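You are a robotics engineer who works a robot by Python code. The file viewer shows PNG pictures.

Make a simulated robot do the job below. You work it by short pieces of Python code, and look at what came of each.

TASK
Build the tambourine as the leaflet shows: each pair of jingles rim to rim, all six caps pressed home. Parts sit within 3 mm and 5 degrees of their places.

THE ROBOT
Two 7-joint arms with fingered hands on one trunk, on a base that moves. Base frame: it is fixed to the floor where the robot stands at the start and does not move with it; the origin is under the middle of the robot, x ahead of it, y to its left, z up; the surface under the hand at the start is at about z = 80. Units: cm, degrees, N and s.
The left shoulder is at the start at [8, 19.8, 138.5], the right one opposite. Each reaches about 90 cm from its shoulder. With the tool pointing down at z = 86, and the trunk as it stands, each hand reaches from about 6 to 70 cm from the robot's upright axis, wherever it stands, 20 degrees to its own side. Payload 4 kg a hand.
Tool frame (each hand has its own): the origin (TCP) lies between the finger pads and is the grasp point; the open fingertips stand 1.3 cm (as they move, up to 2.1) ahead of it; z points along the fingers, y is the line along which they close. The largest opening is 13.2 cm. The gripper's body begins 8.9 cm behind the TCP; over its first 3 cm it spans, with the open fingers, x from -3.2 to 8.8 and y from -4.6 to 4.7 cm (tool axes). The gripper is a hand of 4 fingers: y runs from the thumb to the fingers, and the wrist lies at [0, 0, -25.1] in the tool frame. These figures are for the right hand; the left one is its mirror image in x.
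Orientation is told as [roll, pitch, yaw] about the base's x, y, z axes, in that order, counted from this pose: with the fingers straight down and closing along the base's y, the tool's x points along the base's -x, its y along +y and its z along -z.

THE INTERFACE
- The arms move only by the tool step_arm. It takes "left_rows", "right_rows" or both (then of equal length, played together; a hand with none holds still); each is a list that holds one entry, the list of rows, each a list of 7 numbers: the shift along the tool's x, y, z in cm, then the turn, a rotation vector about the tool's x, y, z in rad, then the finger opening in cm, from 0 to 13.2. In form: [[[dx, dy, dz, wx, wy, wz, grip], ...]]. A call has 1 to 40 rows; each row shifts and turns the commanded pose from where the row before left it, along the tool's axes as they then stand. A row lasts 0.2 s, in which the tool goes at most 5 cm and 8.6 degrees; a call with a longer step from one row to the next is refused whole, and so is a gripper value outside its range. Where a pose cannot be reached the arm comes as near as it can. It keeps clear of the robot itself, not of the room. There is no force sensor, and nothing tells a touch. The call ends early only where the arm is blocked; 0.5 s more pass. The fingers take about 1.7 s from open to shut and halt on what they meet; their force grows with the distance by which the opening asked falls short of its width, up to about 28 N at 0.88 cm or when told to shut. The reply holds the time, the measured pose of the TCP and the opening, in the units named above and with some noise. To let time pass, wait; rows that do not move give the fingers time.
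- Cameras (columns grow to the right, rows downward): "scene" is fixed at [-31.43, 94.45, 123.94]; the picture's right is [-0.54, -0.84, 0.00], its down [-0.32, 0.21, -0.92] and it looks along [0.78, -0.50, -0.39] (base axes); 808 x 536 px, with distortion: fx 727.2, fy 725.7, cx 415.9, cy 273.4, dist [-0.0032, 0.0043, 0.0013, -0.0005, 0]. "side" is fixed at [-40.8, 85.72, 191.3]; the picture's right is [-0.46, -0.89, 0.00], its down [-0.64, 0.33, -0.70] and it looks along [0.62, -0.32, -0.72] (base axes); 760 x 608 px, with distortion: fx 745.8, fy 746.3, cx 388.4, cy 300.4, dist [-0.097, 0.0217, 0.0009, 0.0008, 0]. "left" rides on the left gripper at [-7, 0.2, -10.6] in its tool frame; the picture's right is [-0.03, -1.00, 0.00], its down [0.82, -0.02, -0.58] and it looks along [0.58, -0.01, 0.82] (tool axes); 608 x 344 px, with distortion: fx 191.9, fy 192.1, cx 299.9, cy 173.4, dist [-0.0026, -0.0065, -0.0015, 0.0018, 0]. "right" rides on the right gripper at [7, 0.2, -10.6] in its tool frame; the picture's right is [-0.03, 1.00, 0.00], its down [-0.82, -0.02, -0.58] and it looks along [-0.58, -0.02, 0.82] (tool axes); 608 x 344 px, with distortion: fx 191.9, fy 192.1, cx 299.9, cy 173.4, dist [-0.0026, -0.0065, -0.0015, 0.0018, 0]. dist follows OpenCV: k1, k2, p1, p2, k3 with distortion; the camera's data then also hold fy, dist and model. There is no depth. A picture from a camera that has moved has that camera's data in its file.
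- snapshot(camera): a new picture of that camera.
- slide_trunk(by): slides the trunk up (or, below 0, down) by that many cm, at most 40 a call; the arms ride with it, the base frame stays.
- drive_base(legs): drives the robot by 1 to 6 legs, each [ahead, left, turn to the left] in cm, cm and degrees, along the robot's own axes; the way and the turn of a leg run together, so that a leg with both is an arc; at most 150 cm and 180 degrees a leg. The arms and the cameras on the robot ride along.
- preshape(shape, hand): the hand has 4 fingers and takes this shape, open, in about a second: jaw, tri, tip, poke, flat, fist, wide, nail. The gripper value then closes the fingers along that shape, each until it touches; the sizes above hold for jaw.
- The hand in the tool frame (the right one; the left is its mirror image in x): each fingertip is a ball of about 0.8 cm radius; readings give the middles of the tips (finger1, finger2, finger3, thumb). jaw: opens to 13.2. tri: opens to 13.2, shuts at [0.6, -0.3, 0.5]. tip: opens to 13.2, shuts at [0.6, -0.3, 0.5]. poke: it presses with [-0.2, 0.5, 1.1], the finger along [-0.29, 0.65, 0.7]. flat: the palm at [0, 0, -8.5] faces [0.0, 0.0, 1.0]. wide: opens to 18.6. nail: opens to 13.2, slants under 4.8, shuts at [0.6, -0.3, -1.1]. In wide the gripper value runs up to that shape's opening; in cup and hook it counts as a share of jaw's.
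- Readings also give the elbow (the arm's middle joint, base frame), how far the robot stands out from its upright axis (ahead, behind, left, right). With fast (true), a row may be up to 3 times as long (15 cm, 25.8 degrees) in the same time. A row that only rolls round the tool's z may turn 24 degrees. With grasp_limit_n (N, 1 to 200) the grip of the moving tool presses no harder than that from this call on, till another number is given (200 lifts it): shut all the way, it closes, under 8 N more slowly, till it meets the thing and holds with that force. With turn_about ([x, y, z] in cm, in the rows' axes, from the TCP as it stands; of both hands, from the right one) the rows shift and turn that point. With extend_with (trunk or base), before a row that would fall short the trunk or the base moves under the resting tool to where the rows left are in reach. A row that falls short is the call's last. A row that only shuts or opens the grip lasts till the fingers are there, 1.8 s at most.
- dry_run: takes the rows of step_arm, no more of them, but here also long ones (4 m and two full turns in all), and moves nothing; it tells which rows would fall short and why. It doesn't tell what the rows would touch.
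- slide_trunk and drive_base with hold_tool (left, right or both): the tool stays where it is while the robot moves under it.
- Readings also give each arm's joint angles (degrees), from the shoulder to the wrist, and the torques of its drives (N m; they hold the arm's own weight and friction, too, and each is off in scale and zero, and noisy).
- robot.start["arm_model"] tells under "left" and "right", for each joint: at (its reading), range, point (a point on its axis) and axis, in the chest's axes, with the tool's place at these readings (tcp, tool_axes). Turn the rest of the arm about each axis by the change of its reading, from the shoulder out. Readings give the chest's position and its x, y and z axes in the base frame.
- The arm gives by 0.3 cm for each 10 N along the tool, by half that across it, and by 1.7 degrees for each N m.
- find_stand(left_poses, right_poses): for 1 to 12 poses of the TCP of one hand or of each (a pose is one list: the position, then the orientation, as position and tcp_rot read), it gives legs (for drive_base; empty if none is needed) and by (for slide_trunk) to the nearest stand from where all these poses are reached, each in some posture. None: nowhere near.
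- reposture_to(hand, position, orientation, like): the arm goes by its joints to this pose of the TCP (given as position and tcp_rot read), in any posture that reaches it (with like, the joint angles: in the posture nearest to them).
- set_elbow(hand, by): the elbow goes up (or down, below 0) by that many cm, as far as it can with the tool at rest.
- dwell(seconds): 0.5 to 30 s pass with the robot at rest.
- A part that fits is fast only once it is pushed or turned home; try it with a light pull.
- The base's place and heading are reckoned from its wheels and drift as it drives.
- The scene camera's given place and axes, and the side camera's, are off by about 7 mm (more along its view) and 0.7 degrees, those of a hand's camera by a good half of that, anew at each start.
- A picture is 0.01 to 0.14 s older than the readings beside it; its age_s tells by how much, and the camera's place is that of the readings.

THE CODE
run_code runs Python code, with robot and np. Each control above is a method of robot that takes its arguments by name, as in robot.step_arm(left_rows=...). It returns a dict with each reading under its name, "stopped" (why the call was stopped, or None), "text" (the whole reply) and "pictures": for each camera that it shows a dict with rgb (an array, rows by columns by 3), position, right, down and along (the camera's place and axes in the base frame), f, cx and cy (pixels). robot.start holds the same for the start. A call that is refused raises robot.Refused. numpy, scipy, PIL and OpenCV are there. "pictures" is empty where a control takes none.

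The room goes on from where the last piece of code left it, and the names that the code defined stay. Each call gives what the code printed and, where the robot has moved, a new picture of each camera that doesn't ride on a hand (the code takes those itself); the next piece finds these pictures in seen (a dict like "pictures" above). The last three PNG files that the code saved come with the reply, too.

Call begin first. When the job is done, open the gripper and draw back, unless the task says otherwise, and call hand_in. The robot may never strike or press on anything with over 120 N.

Request:
begin()

```text
The code runs in /workdir/runs/start0.
time_s: 0.0
left_position: [17.19, 47.41, 98.53]
left_tcp_rot: [0.1, 0.0, 0.0]
left_grip_width: 13.19
left_shape: jaw
left_fingertips: [[-1.78, 7.44, 0.48], [1.79, 7.47, 0.46], [1.8, -7.36, 0.47], [-1.83, -7.4, 0.49]]
left_joint angles: [71.6, -45.8, 77.4, 83.0, 63.8, -152.4, 82.2]
left_joint torques: [0.04, 4.76, 11.92, 5.19, -0.02, -0.02, -0.03]
left_elbow: [7.99, 19.56, 114.59]
right_position: [31.49, 5.08, 103.79]
right_tcp_rot: [0.0, 0.0, 0.1]
right_grip_width: 13.18
right_shape: jaw
right_fingertips: [[1.8, 7.43, 0.56], [-1.87, 7.36, 0.5], [-1.83, -7.43, 0.54], [1.82, -7.39, 0.5]]
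right_joint angles: [-46.7, -37.0, 89.2, 65.9, 105.8, 163.9, 62.5]
right_joint torques: [-0.07, 5.78, 15.69, 5.06, -0.08, 0.09, 0.03]
right_elbow: [11.63, -15.56, 118.04]
trunk travel left (down, up): [-79.5, 4.5]
robot x, y, heading: [-0.15, -0.18, 0.3]
stands out: [37.1, 27.5, 55.8, 35.5]
chest position: [0.08, 0.12, 138.58]
chest axes: [[1.0, 0.0, -0.0007], [0.0, 1.0, -0.0008], [0.0007, 0.0008, 1.0]]
at 0 s; pictures: scene, side
```

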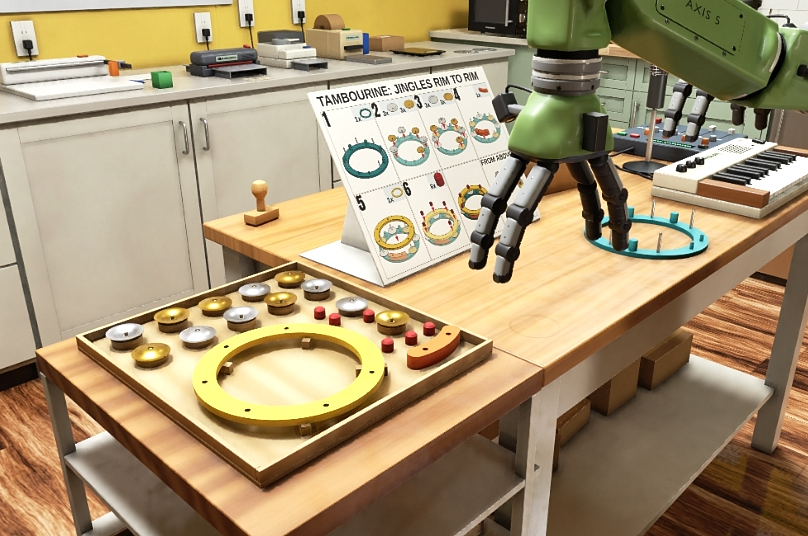

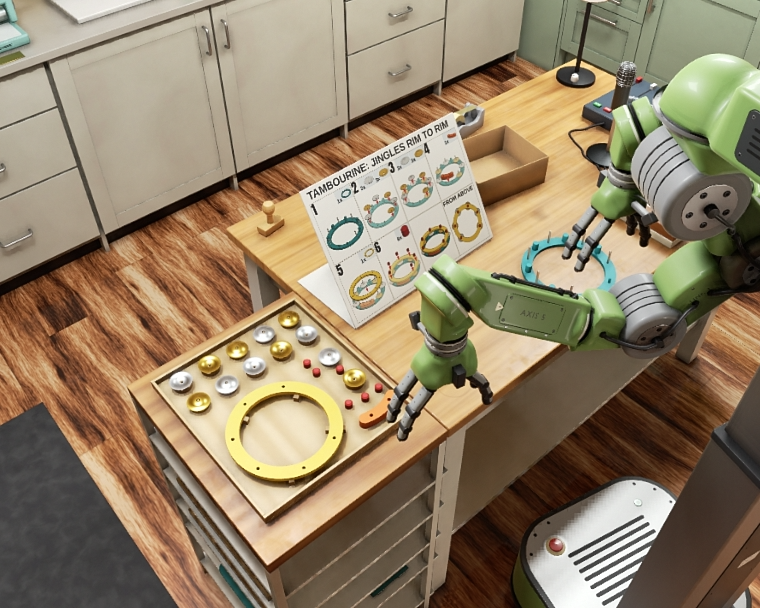

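```python
from PIL import Image
import cv2, json, os
print(robot.start.keys())
print(robot.start["arm_model"])
def save(p,name,crop=None,scale=1):
    im=Image.fromarray(p['rgb'] if isinstance(p,dict) else p)
    if crop: im=im.crop(crop)
    if scale!=1: im=im.resize((int(im.width*scale),int(im.height*scale)),Image.LANCZOS)
    im.save(name)
L=robot.snapshot(camera='left'); R=robot.snapshot(camera='right')
print(L.keys()); print(L['text'])
pl=L['pictures']['left']; pr=R['pictures']['right']
print({k:v for k,v in pl.items() if k!='rgb'})
save(pl,'l.png',scale=2); save(pr,'r.png',scale=2)
save(robot.start['pictures']['scene'],'s.png',crop=(290,50,560,300),scale=4)
```

```text
dict_keys(['stopped', 'text', 'time_s', 'left_position', 'left_tcp_rot', 'left_grip_width', 'left_shape', 'left_fingertips', 'left_joint angles', 'left_joint torques', 'left_elbow', 'right_position', 'right_tcp_rot', 'right_grip_width', 'right_shape', 'right_fingertips', 'right_joint angles', 'right_joint torques', 'right_elbow', 'trunk travel left (down, up)', 'robot x, y, heading', 'stands out', 'chest position', 'chest axes', 'pictures', 'arm_model'])
{'left': {'at': [71.62, -45.82, 77.38, 82.95, 63.85, -152.42, 82.23], 'range': [[-107.0, 107.0], [-66.0, 124.0], [-26.0, 95.0], [2.0, 147.0], [-164.0, 164.0], [-164.0, 164.0], [-172.0, 172.0]], 'point': [[7.9, 19.63, 10.04], [7.91, 19.64, 0.04], [4.12, 8.22, -11.68], [7.86, 19.48, -24.09], [11.14, 29.33, -23.31], [17.08, 47.24, -14.69], [17.09, 47.25, -21.69]], 'axis': [[-0.0007, -0.0008, 1.0], [0.949, -0.3154, 0.0004], [0.949, -0.3154, 0.0004], [0.949, -0.3154, 0.0004], [-0.2867, -0.8631, -0.4157], [0.1166, -0.8586, 0.4992], [-0.0006, -0.0013, 1.0]], 'slides': [False, False, False, False, False, False, False], 'tcp': [17.1, 47.27, -39.82], 'tool_axes':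 [[-1.0, 0.0002, -0.0006], [0.0002, 1.0, 0.0013], [0.0006, 0.0013, -1.0]]}, 'right': {'at': [-46.69, -37.02, 89.22, 65.86, 105.83, 163.86, 62.52], 'range': [[-107.0, 107.0], [-66.0, 124.0], [-26.0, 95.0], [2.0, 147.0], [-164.0, 164.0], [-164.0, 164.0], [-172.0, 172.0]], 'point': [[7.9, -19.88, 10.01], [7.91, -19.87, 0.0], [0.98, -27.22, -13.42], [11.6, -15.95, -20.85], [18.67, -8.45, -19.42], [31.23, 4.87, -9.64], [31.23, 4.88, -16.64]], 'axis': [[0.0007, 0.0008, -1.0], [0.7276, -0.686, -0.0001], [0.7276, -0.686, -0.0001], [0.7276, -0.686, -0.0001], [0.605, 0.6417, 0.4713], [0.4001, 0.7687, -0.499], [0.0008, 0.0011, -1.0]], 'slides': [False, False, False, False, False, False, False], 'tcp': [31.25, 4.89, -34.78], 'tool_axes': [[-1.0, 0.0001, -0.0008], [0.0001, 1.0, 0.0011], [0.0008, 0.0011, -1.0]]}}
dict_keys(['stopped', 'text', 'taken', 'pictures'])
taken
{'position': array([ 24.35,  47.56, 109.19]), 'right': array([ 2.430e-02, -9.997e-01, -5.000e-04]), 'down': array([-0.8155, -0.0202,  0.5784]), 'along': array([-0.5782, -0.0138, -0.8158]), 'f': 191.9, 'cx': 299.9, 'cy': 173.4, 'fy': 192.1, 'dist': array([-0.0026, -0.0065, -0.0015,  0.0018,  0.    ]), 'model': 'radial', 'age_s': 0.111}
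at 0 s; pictures: l.png, r.png, s.png
```

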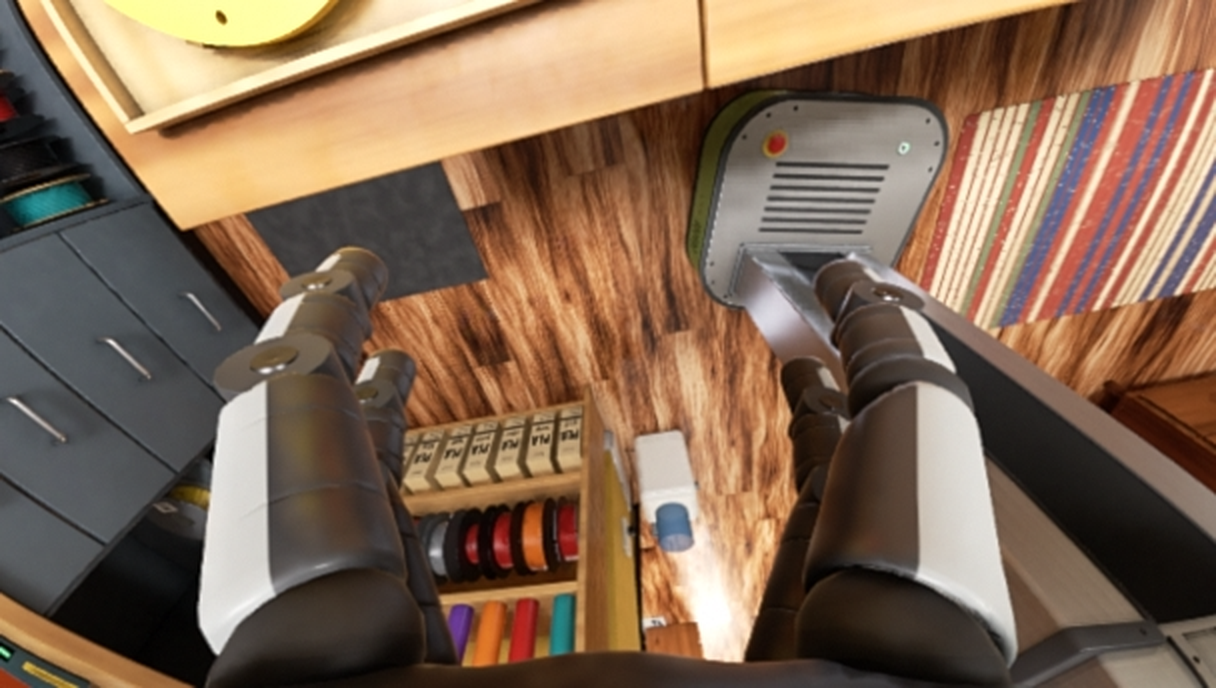

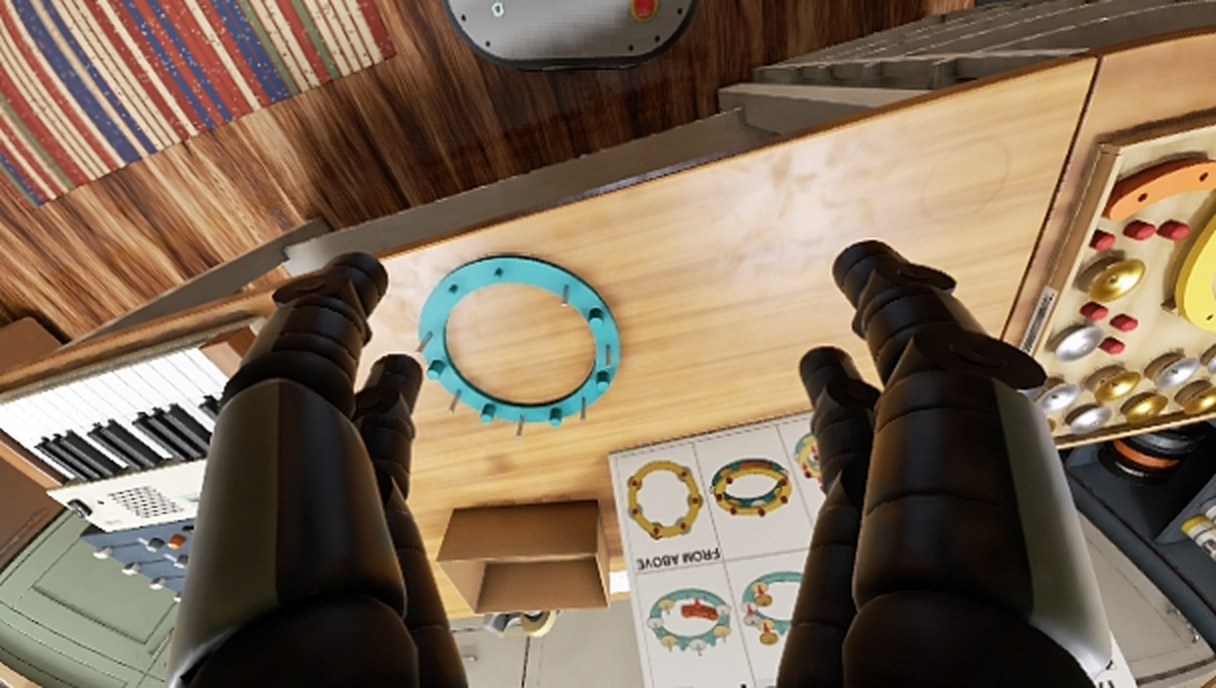

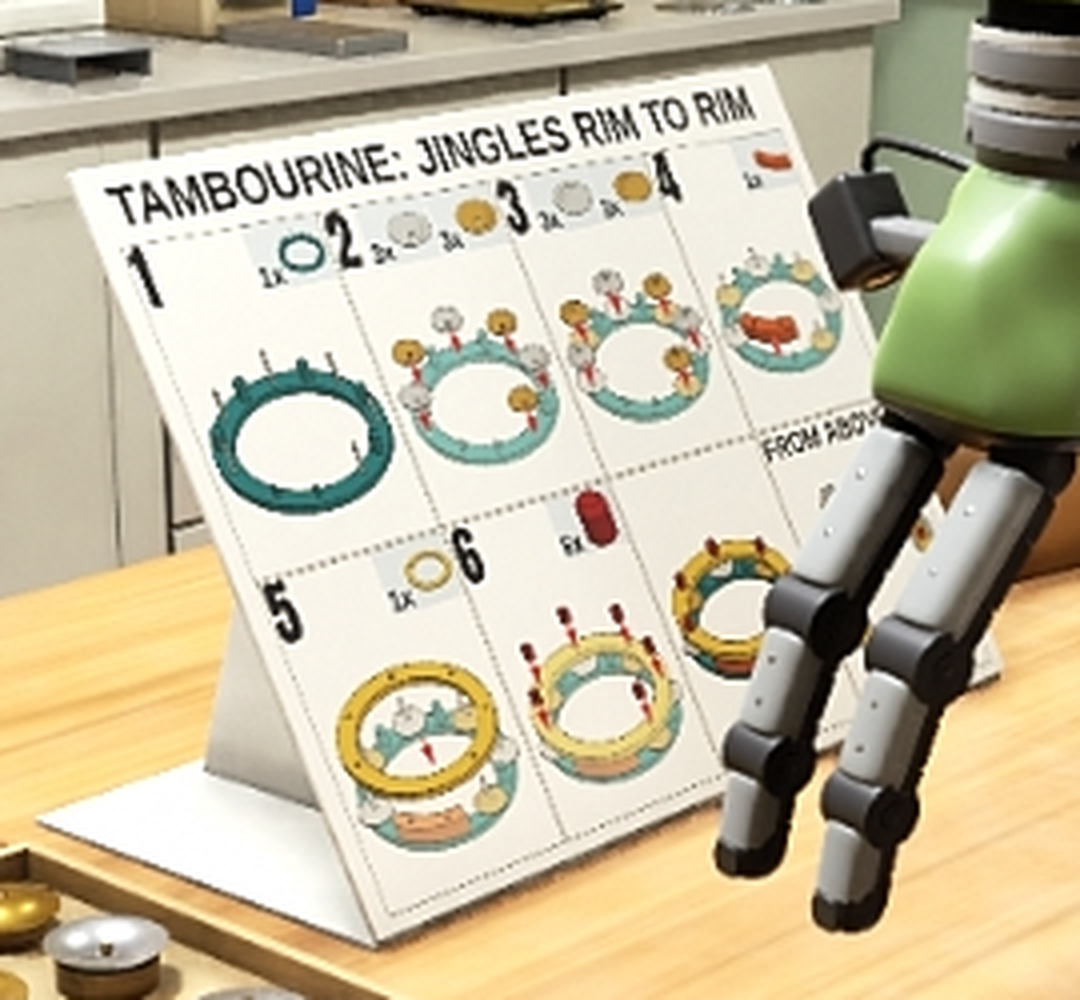

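```python
from scipy.spatial.transform import Rotation as Rot
from scipy.optimize import least_squares
import time, pickle
np.set_printoptions(precision=2,suppress=True,linewidth=160)
R0=np.diag([-1.,1,-1])
def rpy2R(r): return Rot.from_euler('xyz',r,degrees=True).as_matrix()@R0
def R2rpy(R): return Rot.from_matrix(R@R0.T).as_euler('xyz',degrees=True)
def proj(p,X):
    X=np.atleast_2d(np.array(X,float))-p['position']
    x=X@p['right'];y=X@p['down'];z=X@p['along']
    x=x/z;y=y/z
    k1,k2,p1,p2,k3=p['dist']; r2=x*x+y*y
    d=1+k1*r2+k2*r2**2+k3*r2**3
    xd=x*d+2*p1*x*y+p2*(r2+2*x*x); yd=y*d+p1*(r2+2*y*y)+2*p2*x*y
    return np.stack([p['f']*xd+p['cx'],p['fy']*yd+p['cy']],1)
def ray(p,uv):
    uv=np.atleast_2d(np.array(uv,float))
    K=np.array([[p['f'],0,p['cx']],[0,p['fy'],p['cy']],[0,0,1]])
    n=cv2.undistortPointsIter(uv.reshape(-1,1,2),K,np.array(p['dist'],float),None,None,(3,30,1e-9)).reshape(-1,2)
    d=n[:,:1]*p['right']+n[:,1:]*p['down']+p['along']
    return d/np.linalg.norm(d,axis=1,keepdims=True)
def onz(p,uv,z):
    d=ray(p,uv); t=(z-p['position'][2])/d[:,2]
    return p['position']+d*t[:,None]
def tri(ps,uvs):
    A=np.zeros((3,3));b=np.zeros(3)
    for p,uv in zip(ps,uvs):
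        d=ray(p,uv)[0];M=np.eye(3)-np.outer(d,d);A+=M;b+=M@p['position']
    X=np.linalg.solve(A,b)
    return X,[float(np.linalg.norm(proj(p,X)[0]-uv)) for p,uv in zip(ps,uvs)]
sc=robot.start['pictures']['scene']; sd=robot.start['pictures']['side']
for n,a,b in [('tray corner near',(262,487),(268,523)),('tray c left',(77,338),(152,382)),('tray far',(293,263),(294,295)),('leaf bl',(384,286),(356,328)),('leaf tl',(307,93),(300,191)),('leaf tr',(482,66),(453,113)),('leaf br',(540,219),(495,237)),('table seam',(544,369),(446,433)),('table corner',(36,350),(128,387)),('j1',(124,333),(181,381)),('j2',(391,318),(354,378)),('cap',(429,326),(378,386)),('stamp',(259,186),(269,205))]:
    print(n,*tri([sc,sd],[np.array(a),np.array(b)]))
print(onz(pr,[(260,168),(209,165),(310,172),(255,128),(265,211)],80.5))
save(sc,'s.png',crop=(60,250,510,500),scale=3)
save(sd,'d.png',crop=(140,280,430,530),scale=4)
save(sd,'e.png',crop=(290,100,510,340),scale=4)
```

```text
tray corner near [18.84 77.35 82.12] [7.40169694172255, 4.021134571714745]
tray c left [53.49 86.39 84.15] [4.6852278311227415, 2.8134503875566708]
tray far [63.47 54.49 83.22] [4.933888230116106, 3.6236126785150438]
leaf bl [50.05 46.71 82.51] [4.194685390043064, 3.0491700724379527]
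leaf tl [ 63.99  50.56 107.98] [4.242044263010595, 3.256817774175628]
leaf tr [ 73.84  12.11 108.24] [3.2177375625534372, 2.784889531898527]
leaf br [61.06  7.29 82.26] [4.745341046271525, 3.847263973479363]
table seam [20.84 43.06 82.09] [3.9954774851742467, 2.5782349218810507]
table corner [55.35 90.73 83.01] [4.737871302563826, 2.7665143607725535]
j1 [51.02 81.56 84.51] [4.957862184745871, 3.0560882279837873]
j2 [37.71 52.94 84.21] [4.712769997424545, 3.214874064179713]
cap [34.5  49.56 83.55] [4.00227681153021, 2.727101325422615]
stamp [85.94 50.59 89.26] [3.7631116661967505, 2.961422920898822]
[[ 46.89  -3.79  80.5 ]
 [ 45.86 -14.43  80.5 ]
 [ 48.2    6.82  80.5 ]
 [ 38.    -3.42  80.5 ]
 [ 59.86  -4.44  80.5 ]]
at 0 s; pictures: s.png, d.png, e.png
```

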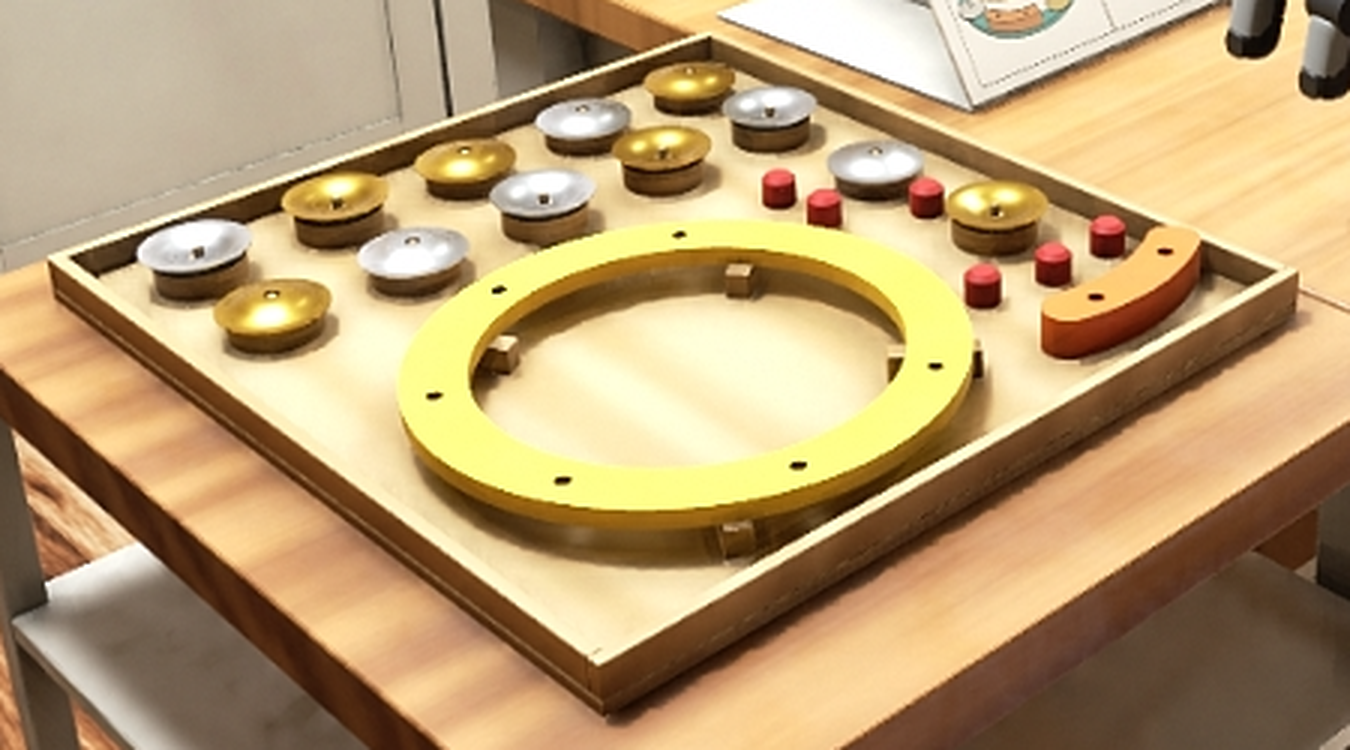

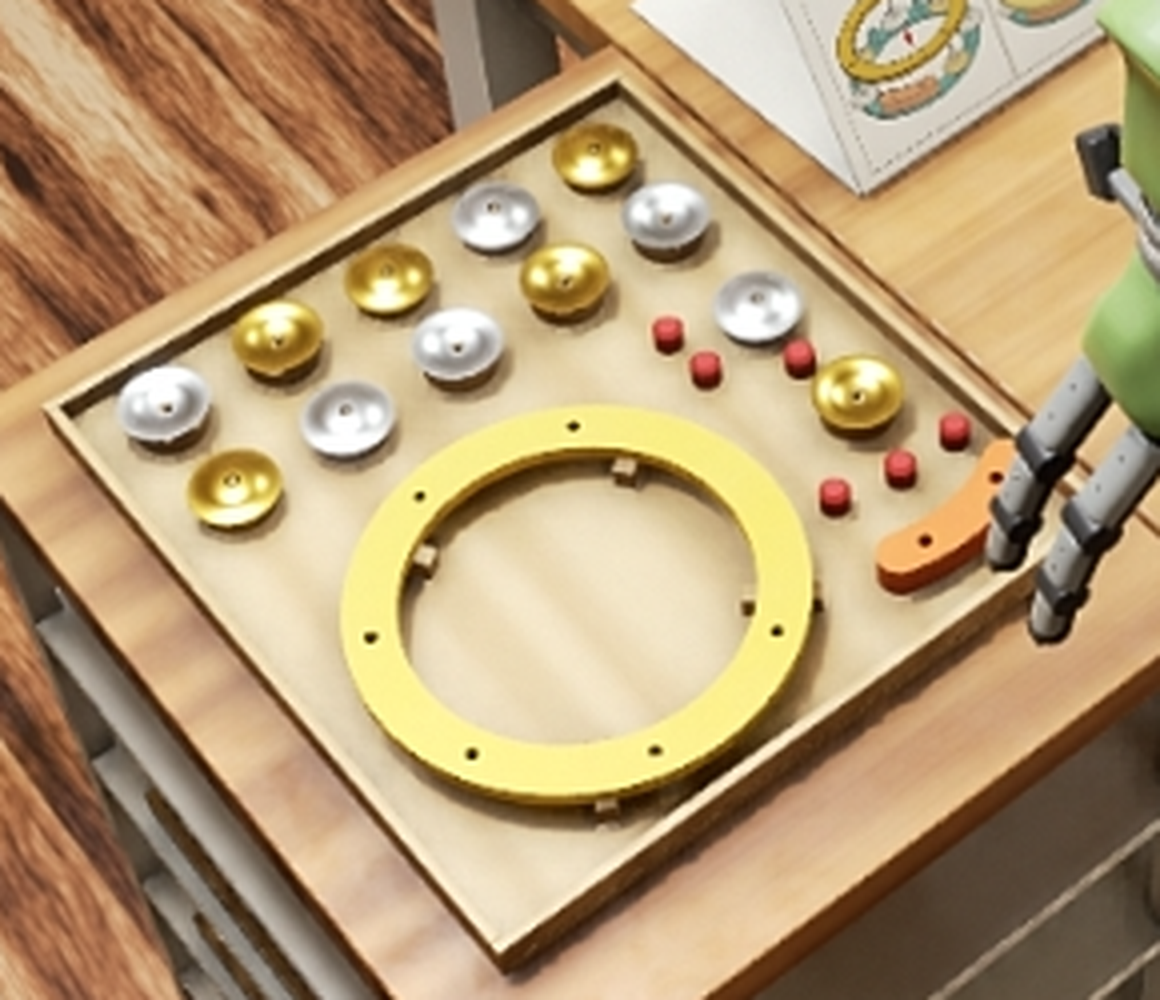

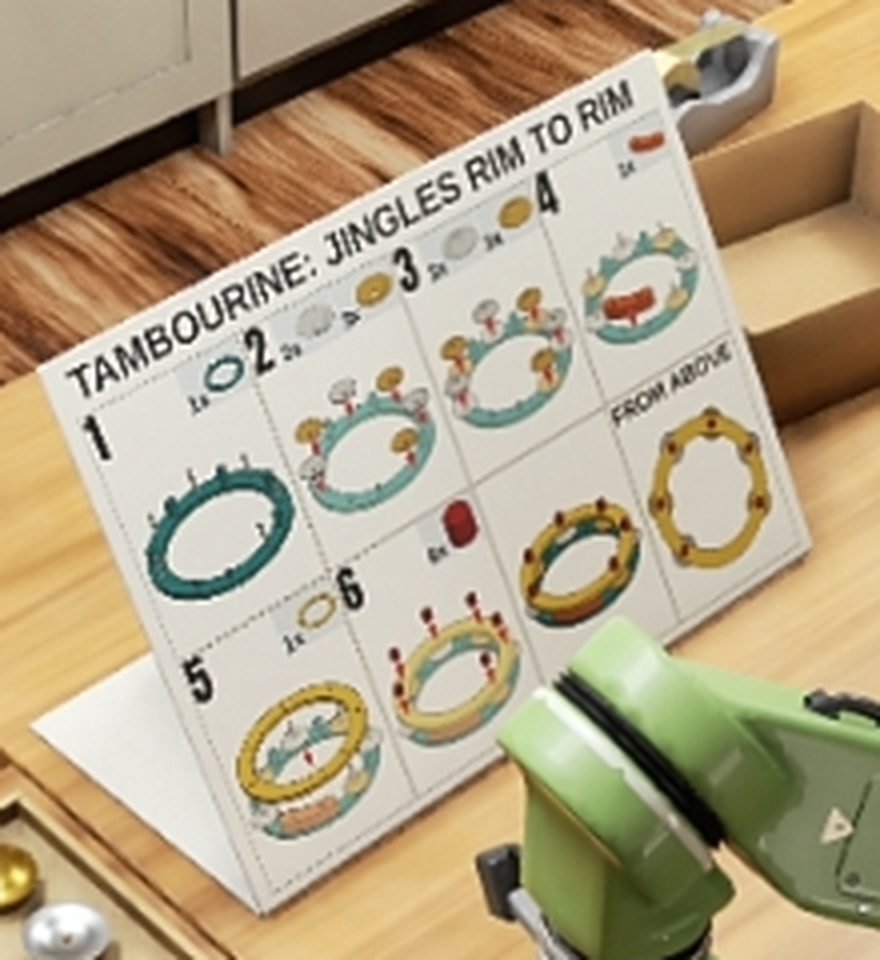

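```python
state=dict(robot.start)
def upd(r):
    global state
    for k,v in r.items():
        if k not in('pictures',): state[k]=v
    if r.get('stopped'): print('STOPPED:',r['stopped'])
    return r
def meas(h): return np.array(state[h+'_position'],float), rpy2R(state[h+'_tcp_rot'])
cmd={h:list(meas(h))+[13.2] for h in('left','right')}
def sync(h):
    p,R=meas(h); cmd[h][0]=p; cmd[h][1]=R
def mkrows(start,wps,step=4.0,ang=7.5):
    p,R,g=start; rows=[]
    for w in wps:
        p1=np.array(w.get('p',p),float); R1=w.get('R',R); g1=w.get('g',g)
        if np.shape(R1)==(3,): R1=rpy2R(R1)
        rv=Rot.from_matrix(R.T@R1).as_rotvec()
        n=max(w.get('n',1),int(np.ceil(np.linalg.norm(p1-p)/w.get('step',step)-1e-9)),int(np.ceil(np.degrees(np.linalg.norm(rv))/w.get('ang',ang)-1e-9)))
        dp=(p1-p)/n; dR=Rot.from_rotvec(rv/n).as_matrix()
        for i in range(n):
            rows.append([float(x) for x in list(R.T@dp)+list(rv/n)+[g1]]); R=R@dR
        p,R,g=p1,R1,g1
    return rows,[p,R,g]
def rep(h):
    p,R=meas(h)
    print(h,'t',state['time_s'],'p',p,'rpy',state[h+'_tcp_rot'],'err',p-cmd[h][0],'rot',np.degrees(Rot.from_matrix(R@cmd[h][1].T).as_rotvec()),'grip',state[h+'_grip_width'],'q',state[h+'_joint angles'])
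def path(h,wps,quiet=False,**kw):
    rows,end=mkrows(cmd[h],wps)
    for i in range(0,len(rows),40):
        r=upd(robot.step_arm(**{h+'_rows':[rows[i:i+40]]},**kw))
        if r['stopped']:
            print(r['text']); sync(h); cmd[h][2]=end[2]; raise RuntimeError('stopped')
    cmd[h]=end
    if not quiet: rep(h)
    return r
def mv(h,p=None,R=None,g=None,quiet=False,lim=None,**w):
    if p is not None: w['p']=p
    if R is not None: w['R']=R
    if g is not None: w['g']=g
    return path(h,[w],quiet=quiet,**({'grasp_limit_n':lim} if lim else {}))
def dry(h,wps):
    rows,end=mkrows(cmd[h],wps,step=10,ang=20)
    r=robot.dry_run(**{h+'_rows':[rows]}); return r['text']
shots={}
def snap(c,name=None):
    p=robot.snapshot(camera=c)['pictures'][c]
    if c in('left','right'): p['tcp']=meas(c); p['cmd']=(cmd[c][0].copy(),cmd[c][1].copy()); p['tips']=np.array(state[c+'_fingertips'])
    if name: shots[name]=p
    return p
camt={'left':np.array([-7,.2,-10.6]),'right':np.array([7,.2,-10.6])}
lc=np.array([62,29.,93.3]); ex=np.array([10.5,-39,0.]); ex/=np.linalg.norm(ex)
eu=np.array([13.4,4.3,25.7]); eu/=np.linalg.norm(eu); nn=np.cross(ex,eu); print(nn)
Rl=rpy2R([0,-27,15]); print(Rl@np.array([-.58,-.02,.82]))
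cp=lc+nn*24; tp=cp-Rl@camt['right']; print(cp,tp)
print(dry('right',[dict(p=tp,R=Rl)]))
```

```text
[-0.85 -0.23  0.48]
[ 0.86  0.21 -0.47]
[ 41.67  23.53 104.81] [52.4  26.19 98.55]
every row is in reach
right fingertips at the last pose, as now bent (base frame): [[49.0, 32.9, 97.2], [52.1, 33.7, 98.9], [55.9, 19.4, 98.9], [52.8, 18.6, 97.2]]
at 0 s; pictures: scene, side
```

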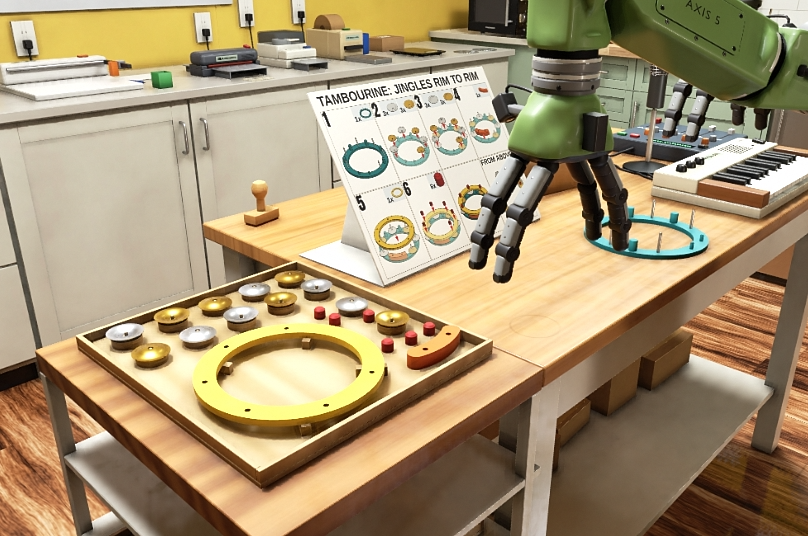

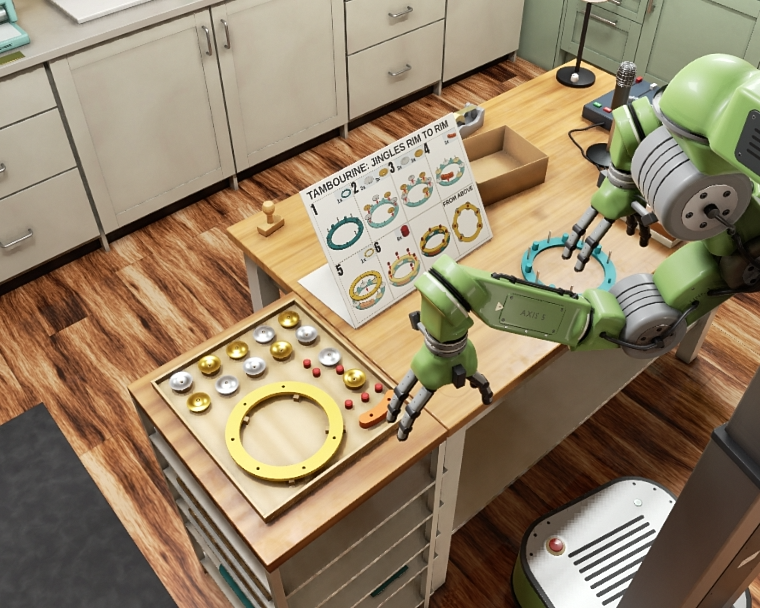

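```python
t0=time.time()
mv('right',tp,Rl)
p=snap('right','leaf0'); save(p['rgb'][::-1,::-1].copy(),'a.png',scale=2.5)
print(time.time()-t0)
```

```text
right t 2.2 p [52.33 26.06 98.58] rpy [-0.2, -26.7, 15.1] err [-0.07 -0.13  0.03] rot [-0.25  0.24  0.01] grip 13.18 q [-52.1, 26.0, 33.1, 44.4, 133.9, 98.5, 96.2]
4.040243625640869
at 2 s; pictures: scene, side, a.png
```

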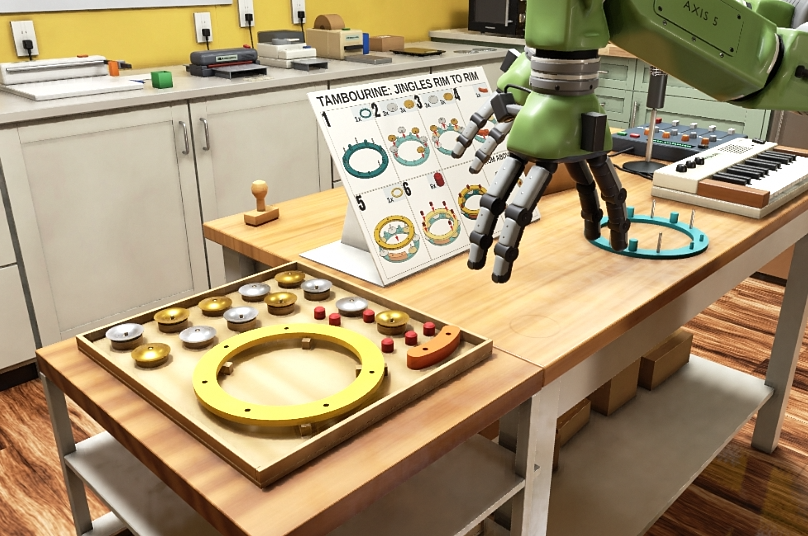

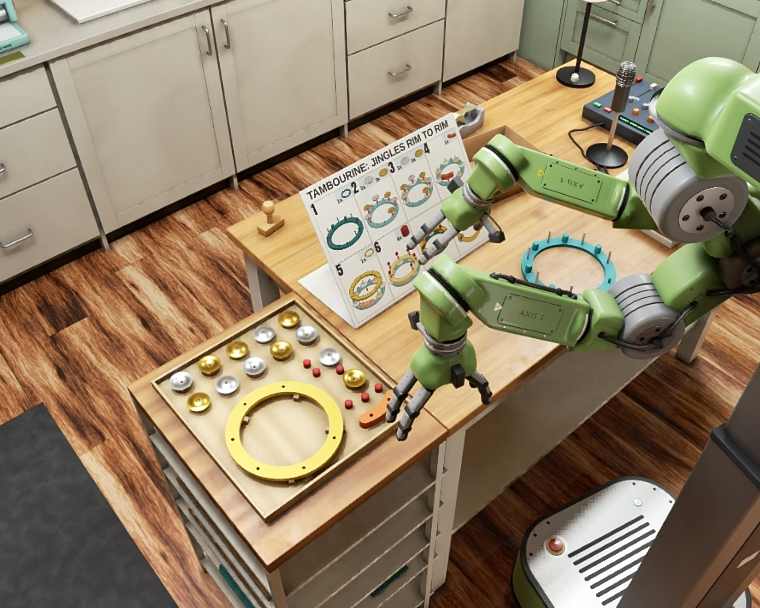

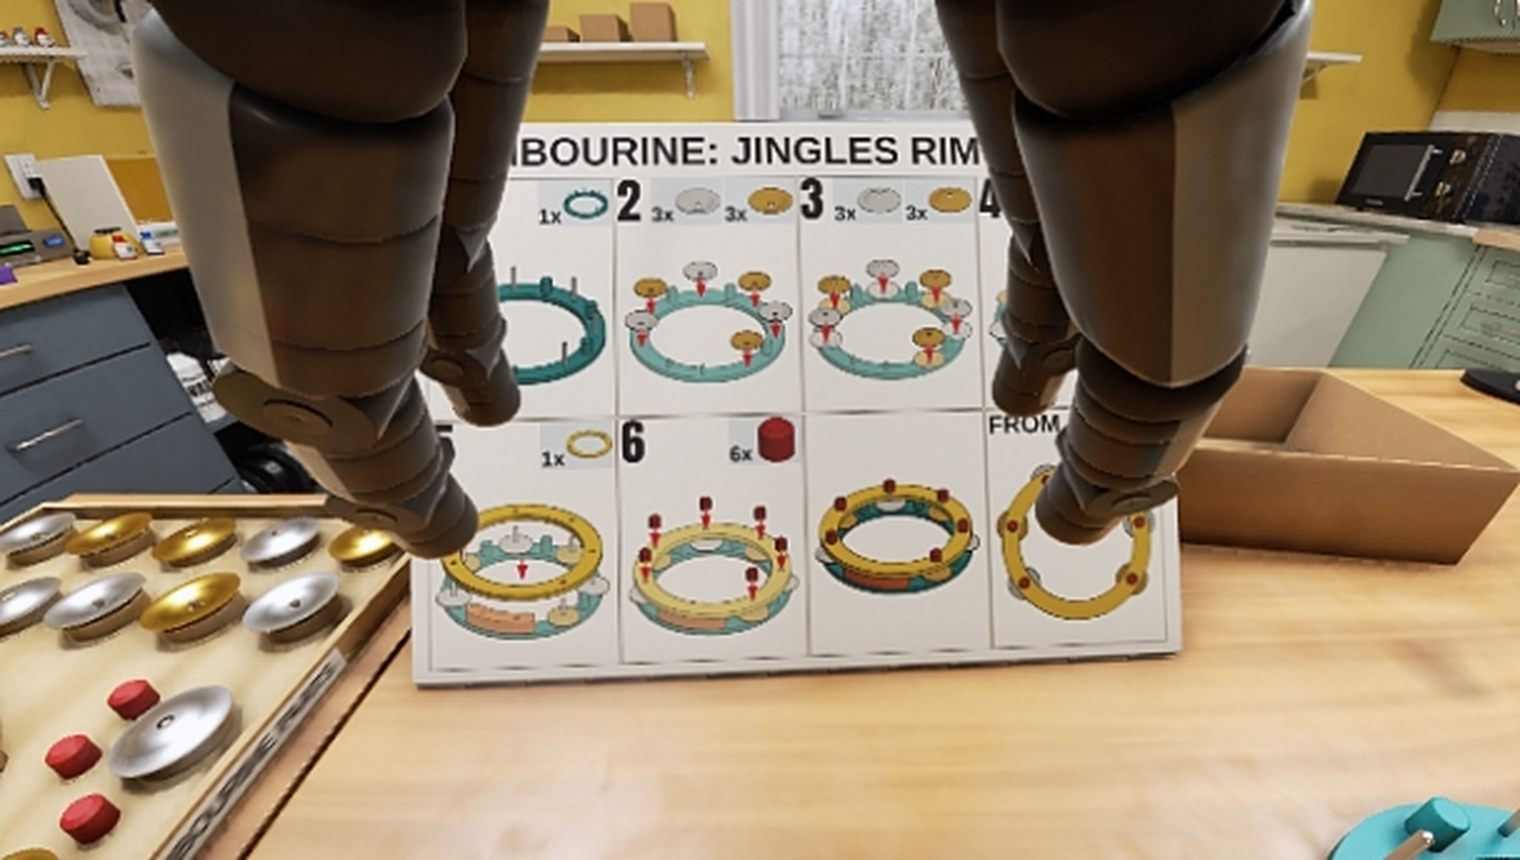

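```python
tp2=tp-nn*5.5+eu*5
mv('right',tp2,Rl)
p=snap('right','leaf1'); save(p['rgb'][::-1,::-1].copy(),'a.png',crop=(190,50,430,230),scale=6)
mv('right',tp2+ex*12,Rl)
p=snap('right','leaf2'); save(p['rgb'][::-1,::-1].copy(),'b.png',crop=(190,50,430,330),scale=4.5)
mv('right',tp2-ex*12,Rl)
p=snap('right','leaf3'); save(p['rgb'][::-1,::-1].copy(),'c.png',crop=(190,50,430,330),scale=4.5)
mv('right',tp,Rl)
```

```text
right t 3.8 p [ 59.4  27.9 100.1] rpy [0.1, -26.9, 14.9] err [ 0.06 -0.28 -0.19] rot [ 0.06  0.12 -0.05] grip 13.18 q [-47.9, 48.0, 17.8, 29.9, 139.8, 86.8, 99.1]
right t 5.4 p [ 62.31  16.19 100.36] rpy [0.1, -26.9, 14.9] err [-0.15 -0.4   0.07] rot [ 0.06  0.12 -0.05] grip 13.18 q [-37.3, 26.4, 34.2, 45.4, 140.6, 97.0, 82.2]
right t 7.3 p [ 57.94  32.92 100.08] rpy [0.1, -26.9, 14.9] err [ 1.72 -6.85 -0.21] rot [ 0.06  0.12 -0.05] grip 13.18 q [-51.9, 74.9, -9.6, 17.8, 141.8, 73.0, 112.1]
right t 8.9 p [53.91 19.09 98.68] rpy [0.2, -26.9, 15.0] err [ 1.51 -7.1   0.13] rot [0.15 0.14 0.09] grip 13.18 q [-45.7, 25.3, 11.3, 73.9, 133.7, 105.0, 85.5]
at 9 s; pictures: scene, side, a.png, b.png, c.png
```

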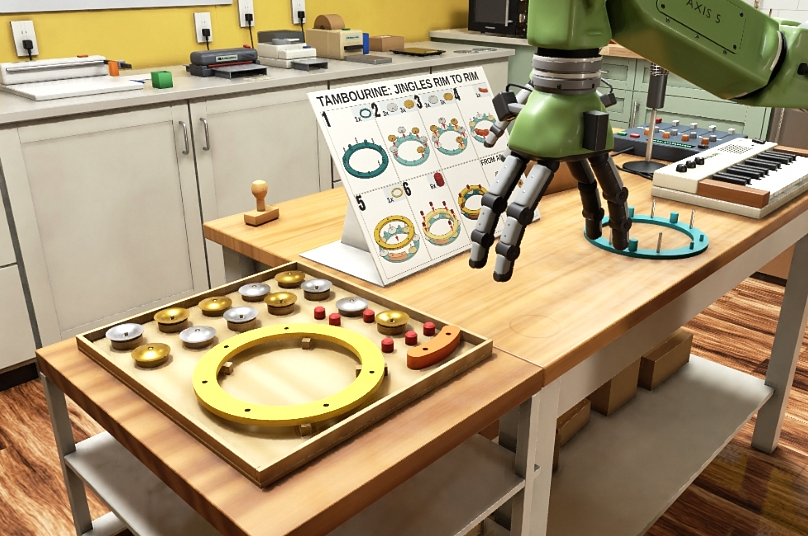

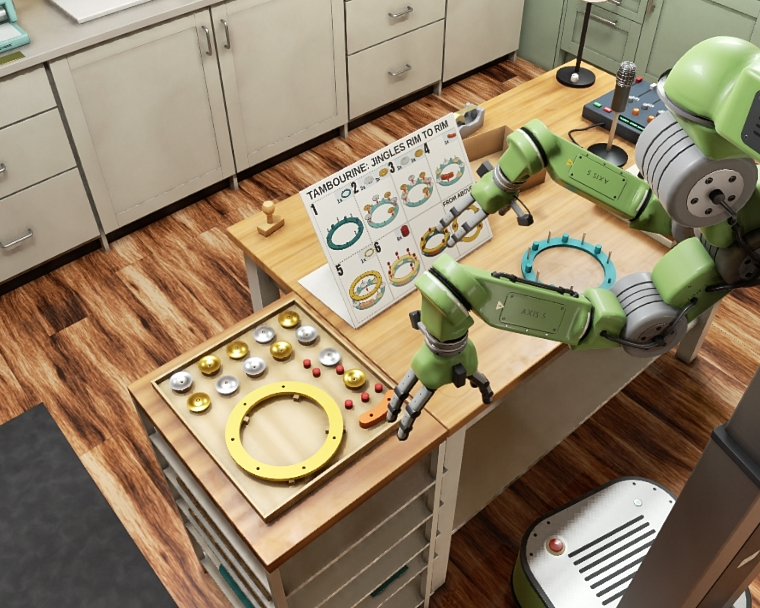

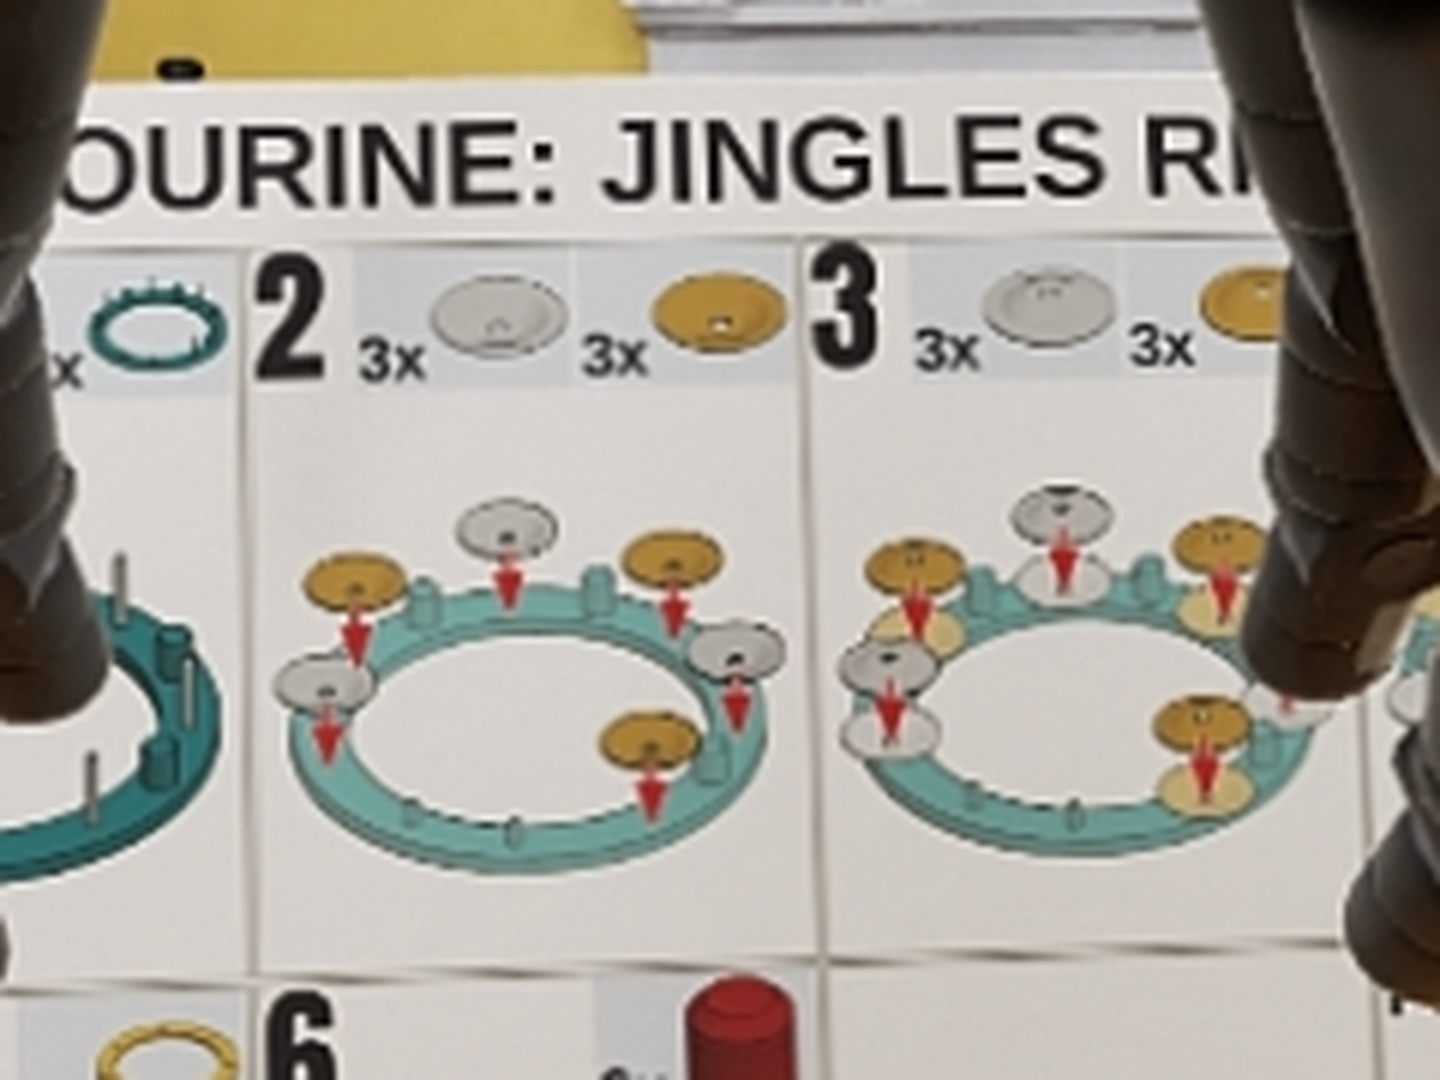

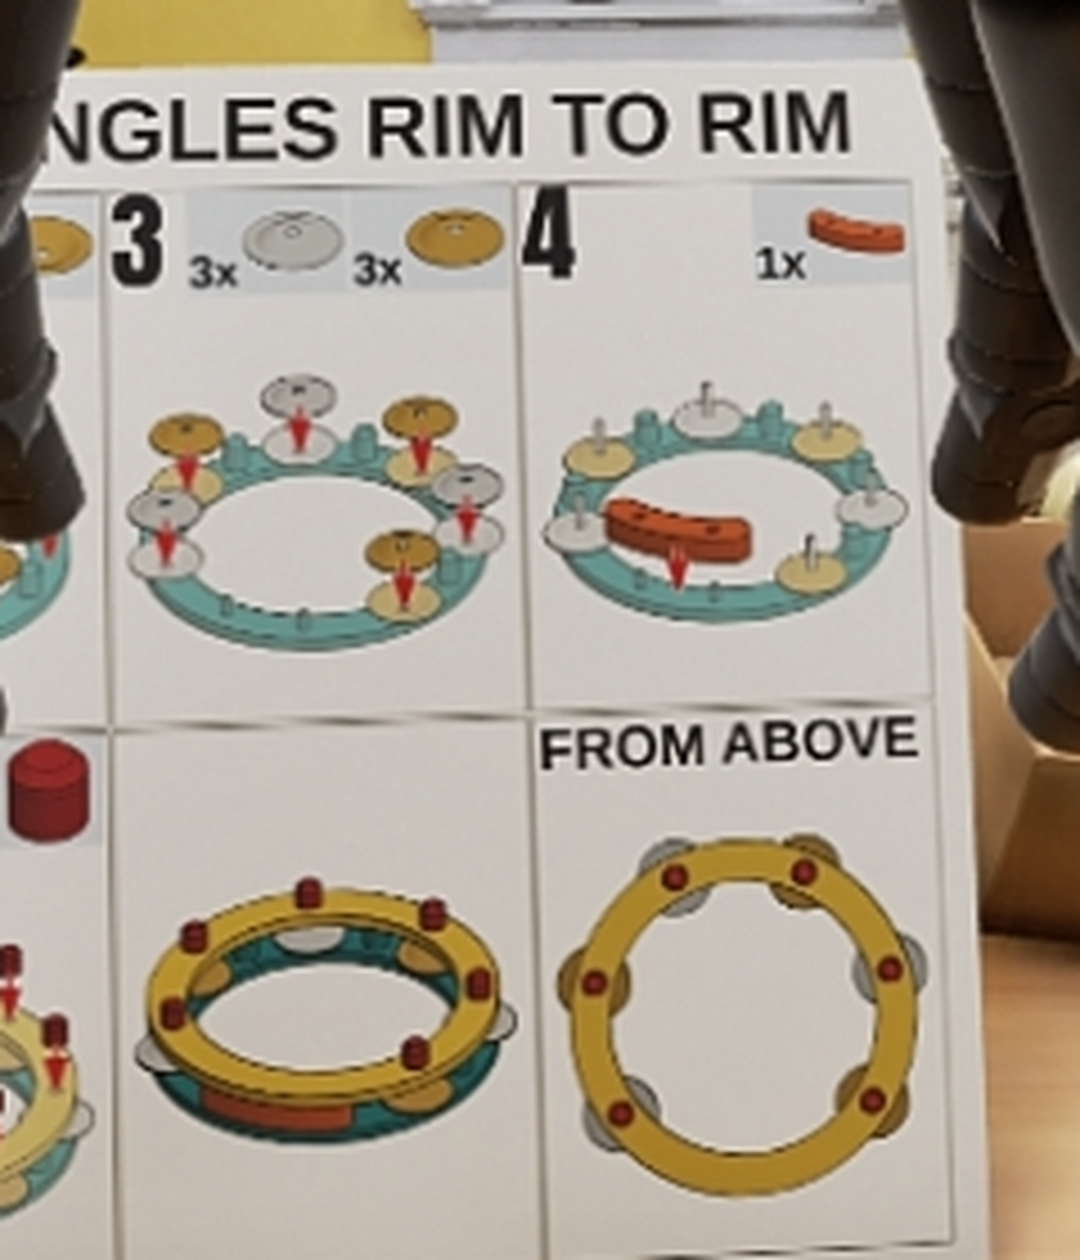

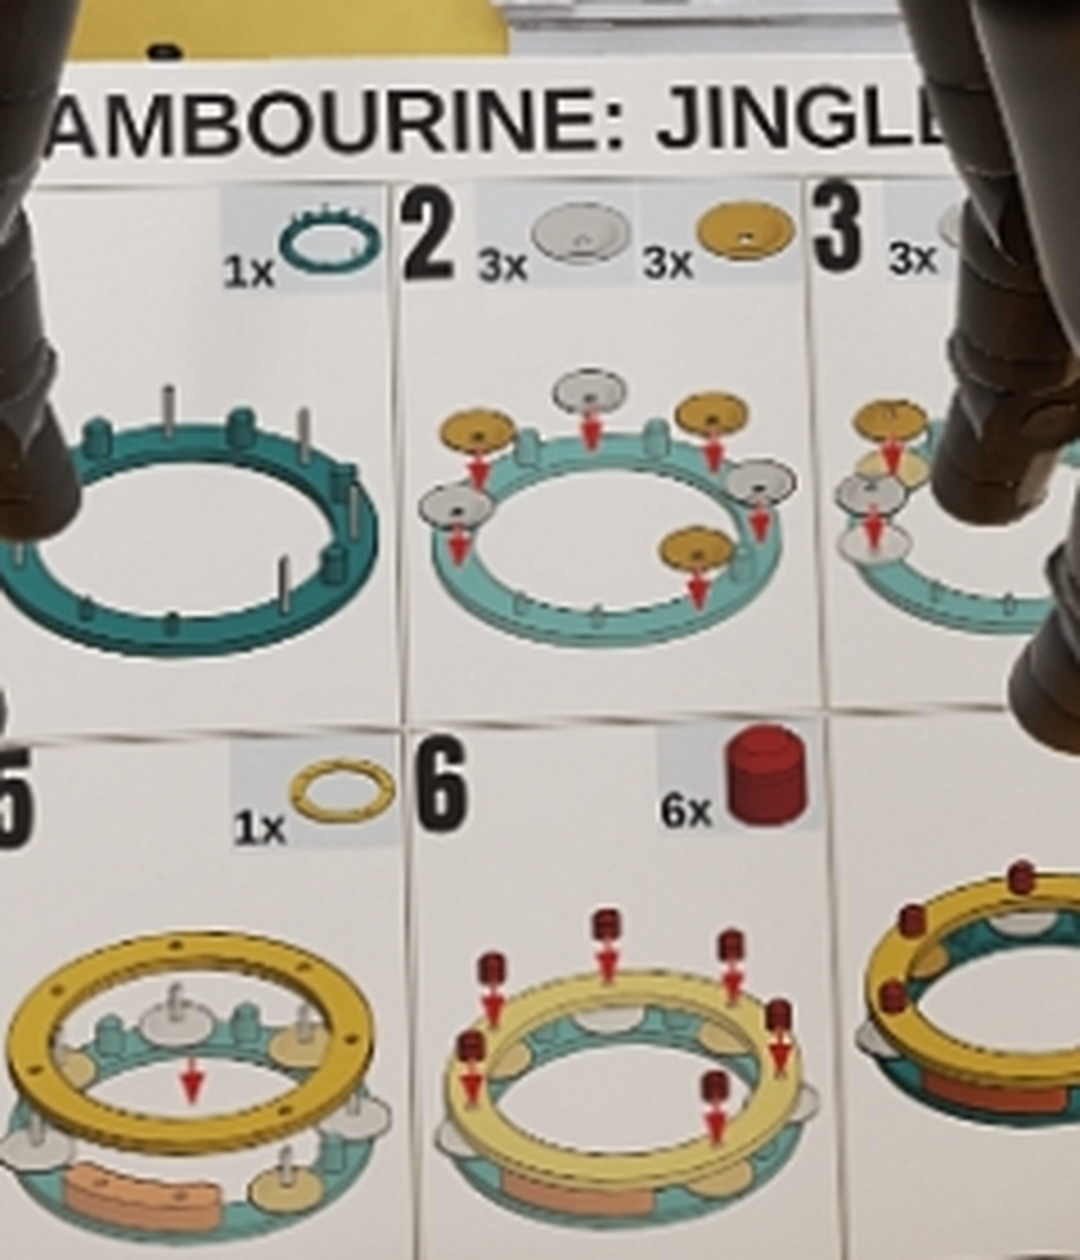

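```python
print(state['text'])
def path(h,wps,quiet=False,**kw):
    rows,end=mkrows(cmd[h],wps)
    for i in range(0,len(rows),40):
        r=upd(robot.step_arm(**{h+'_rows':[rows[i:i+40]]},**kw))
        extra=[l for l in r['text'].split('\n') if not any(l.startswith(k) for k in('time_s','left_','right_','trunk travel','robot x','stands out','chest '))]
        if extra and not quiet: print(extra)
        if r['stopped'] or 'short' in r['text']:
            print(extra); sync(h); cmd[h][2]=end[2]; raise RuntimeError('stopped/short')
    cmd[h]=end
    if not quiet: rep(h)
    return r
sync('right')
mv('right',[40,-5,100],[0,0,15])
p=snap('right','ring0'); save(p,'a.png',scale=2.5)
print(state['text'])
```

```text
time_s: 8.9
left_position: [17.25, 47.36, 98.58]
left_tcp_rot: [0.1, 0.1, 0.0]
left_grip_width: 13.19
left_shape: jaw
left_fingertips: [[-1.78, 7.44, 0.48], [1.79, 7.47, 0.46], [1.8, -7.36, 0.47], [-1.83, -7.4, 0.49]]
left_joint angles: [71.7, -40.8, 67.8, 87.9, 64.5, -153.2, 82.9]
left_joint torques: [-0.09, 5.17, 12.15, 5.36, -0.03, 0.07, -0.05]
left_elbow: [7.94, 19.47, 114.17]
right_position: [53.91, 19.09, 98.68]
right_tcp_rot: [0.2, -26.9, 15.0]
right_grip_width: 13.18
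right_shape: jaw
right_fingertips: [[1.8, 7.43, 0.56], [-1.87, 7.36, 0.5], [-1.83, -7.43, 0.54], [1.82, -7.39, 0.5]]
right_joint angles: [-45.7, 25.3, 11.3, 73.9, 133.7, 105.0, 85.5]
right_joint torques: [-0.35, 16.53, 16.69, 5.91, -0.34, -0.46, 0.0]
right_elbow: [21.89, -5.43, 113.65]
right joints allow a turn about the tool's z of: [90.0, -270.0]
trunk travel left (down, up): [-79.1, 4.9]
robot x, y, heading: [-0.15, -0.18, 0.3]
stands out: [58.9, 27.5, 55.7, 29.3]
chest position: [0.08, 0.19, 140.09]
chest axes: [[1.0, 0.0001, -0.0009], [-0.0001, 1.0, -0.0008], [0.0009, 0.0008, 1.0]]
["right joints allow a turn about the tool's z of: [140.0, -220.0]"]
right t 11.3 p [39.95 -4.75 99.82] rpy [-0.1, -0.3, 15.2] err [-0.05  0.25 -0.18] rot [-0.02 -0.32  0.2 ] grip 13.18 q [-25.1, -22.1, 58.1, 82.6, 104.7, 164.9, 24.7]
time_s: 11.3
left_position: [17.24, 47.42, 98.57]
left_tcp_rot: [0.0, 0.1, 0.0]
left_grip_width: 13.19
left_shape: jaw
left_fingertips: [[-1.78, 7.44, 0.48], [1.79, 7.47, 0.46], [1.8, -7.36, 0.47], [-1.83, -7.4, 0.49]]
left_joint angles: [71.6, -40.3, 66.8, 88.1, 64.1, -152.7, 82.5]
left_joint torques: [0.07, 4.96, 11.55, 5.29, -0.02, -0.02, -0.01]
left_elbow: [8.14, 19.65, 114.2]
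right_position: [39.95, -4.75, 99.82]
right_tcp_rot: [-0.1, -0.3, 15.2]
right_grip_width: 13.18
right_shape: jaw
right_fingertips: [[1.8, 7.43, 0.56], [-1.87, 7.36, 0.5], [-1.83, -7.43, 0.54], [1.82, -7.39, 0.5]]
right_joint angles: [-25.1, -22.1, 58.1, 82.6, 104.7, 164.9, 24.7]
right_joint torques: [-0.62, 7.23, 14.2, 4.64, -0.07, 0.04, 0.07]
right_elbow: [13.69, -17.07, 113.72]
right joints allow a turn about the tool's z of: [140.0, -220.0]
trunk travel left (down, up): [-80.4, 3.6]
robot x, y, heading: [-0.15, -0.18, 0.3]
stands out: [45.9, 27.5, 55.7, 29.8]
chest position: [0.13, 0.07, 140.55]
chest axes: [[1.0, 0.0, -0.0008], [0.0, 1.0, -0.0006], [0.0008, 0.0006, 1.0]]
at 11 s; pictures: scene, side, a.png
```

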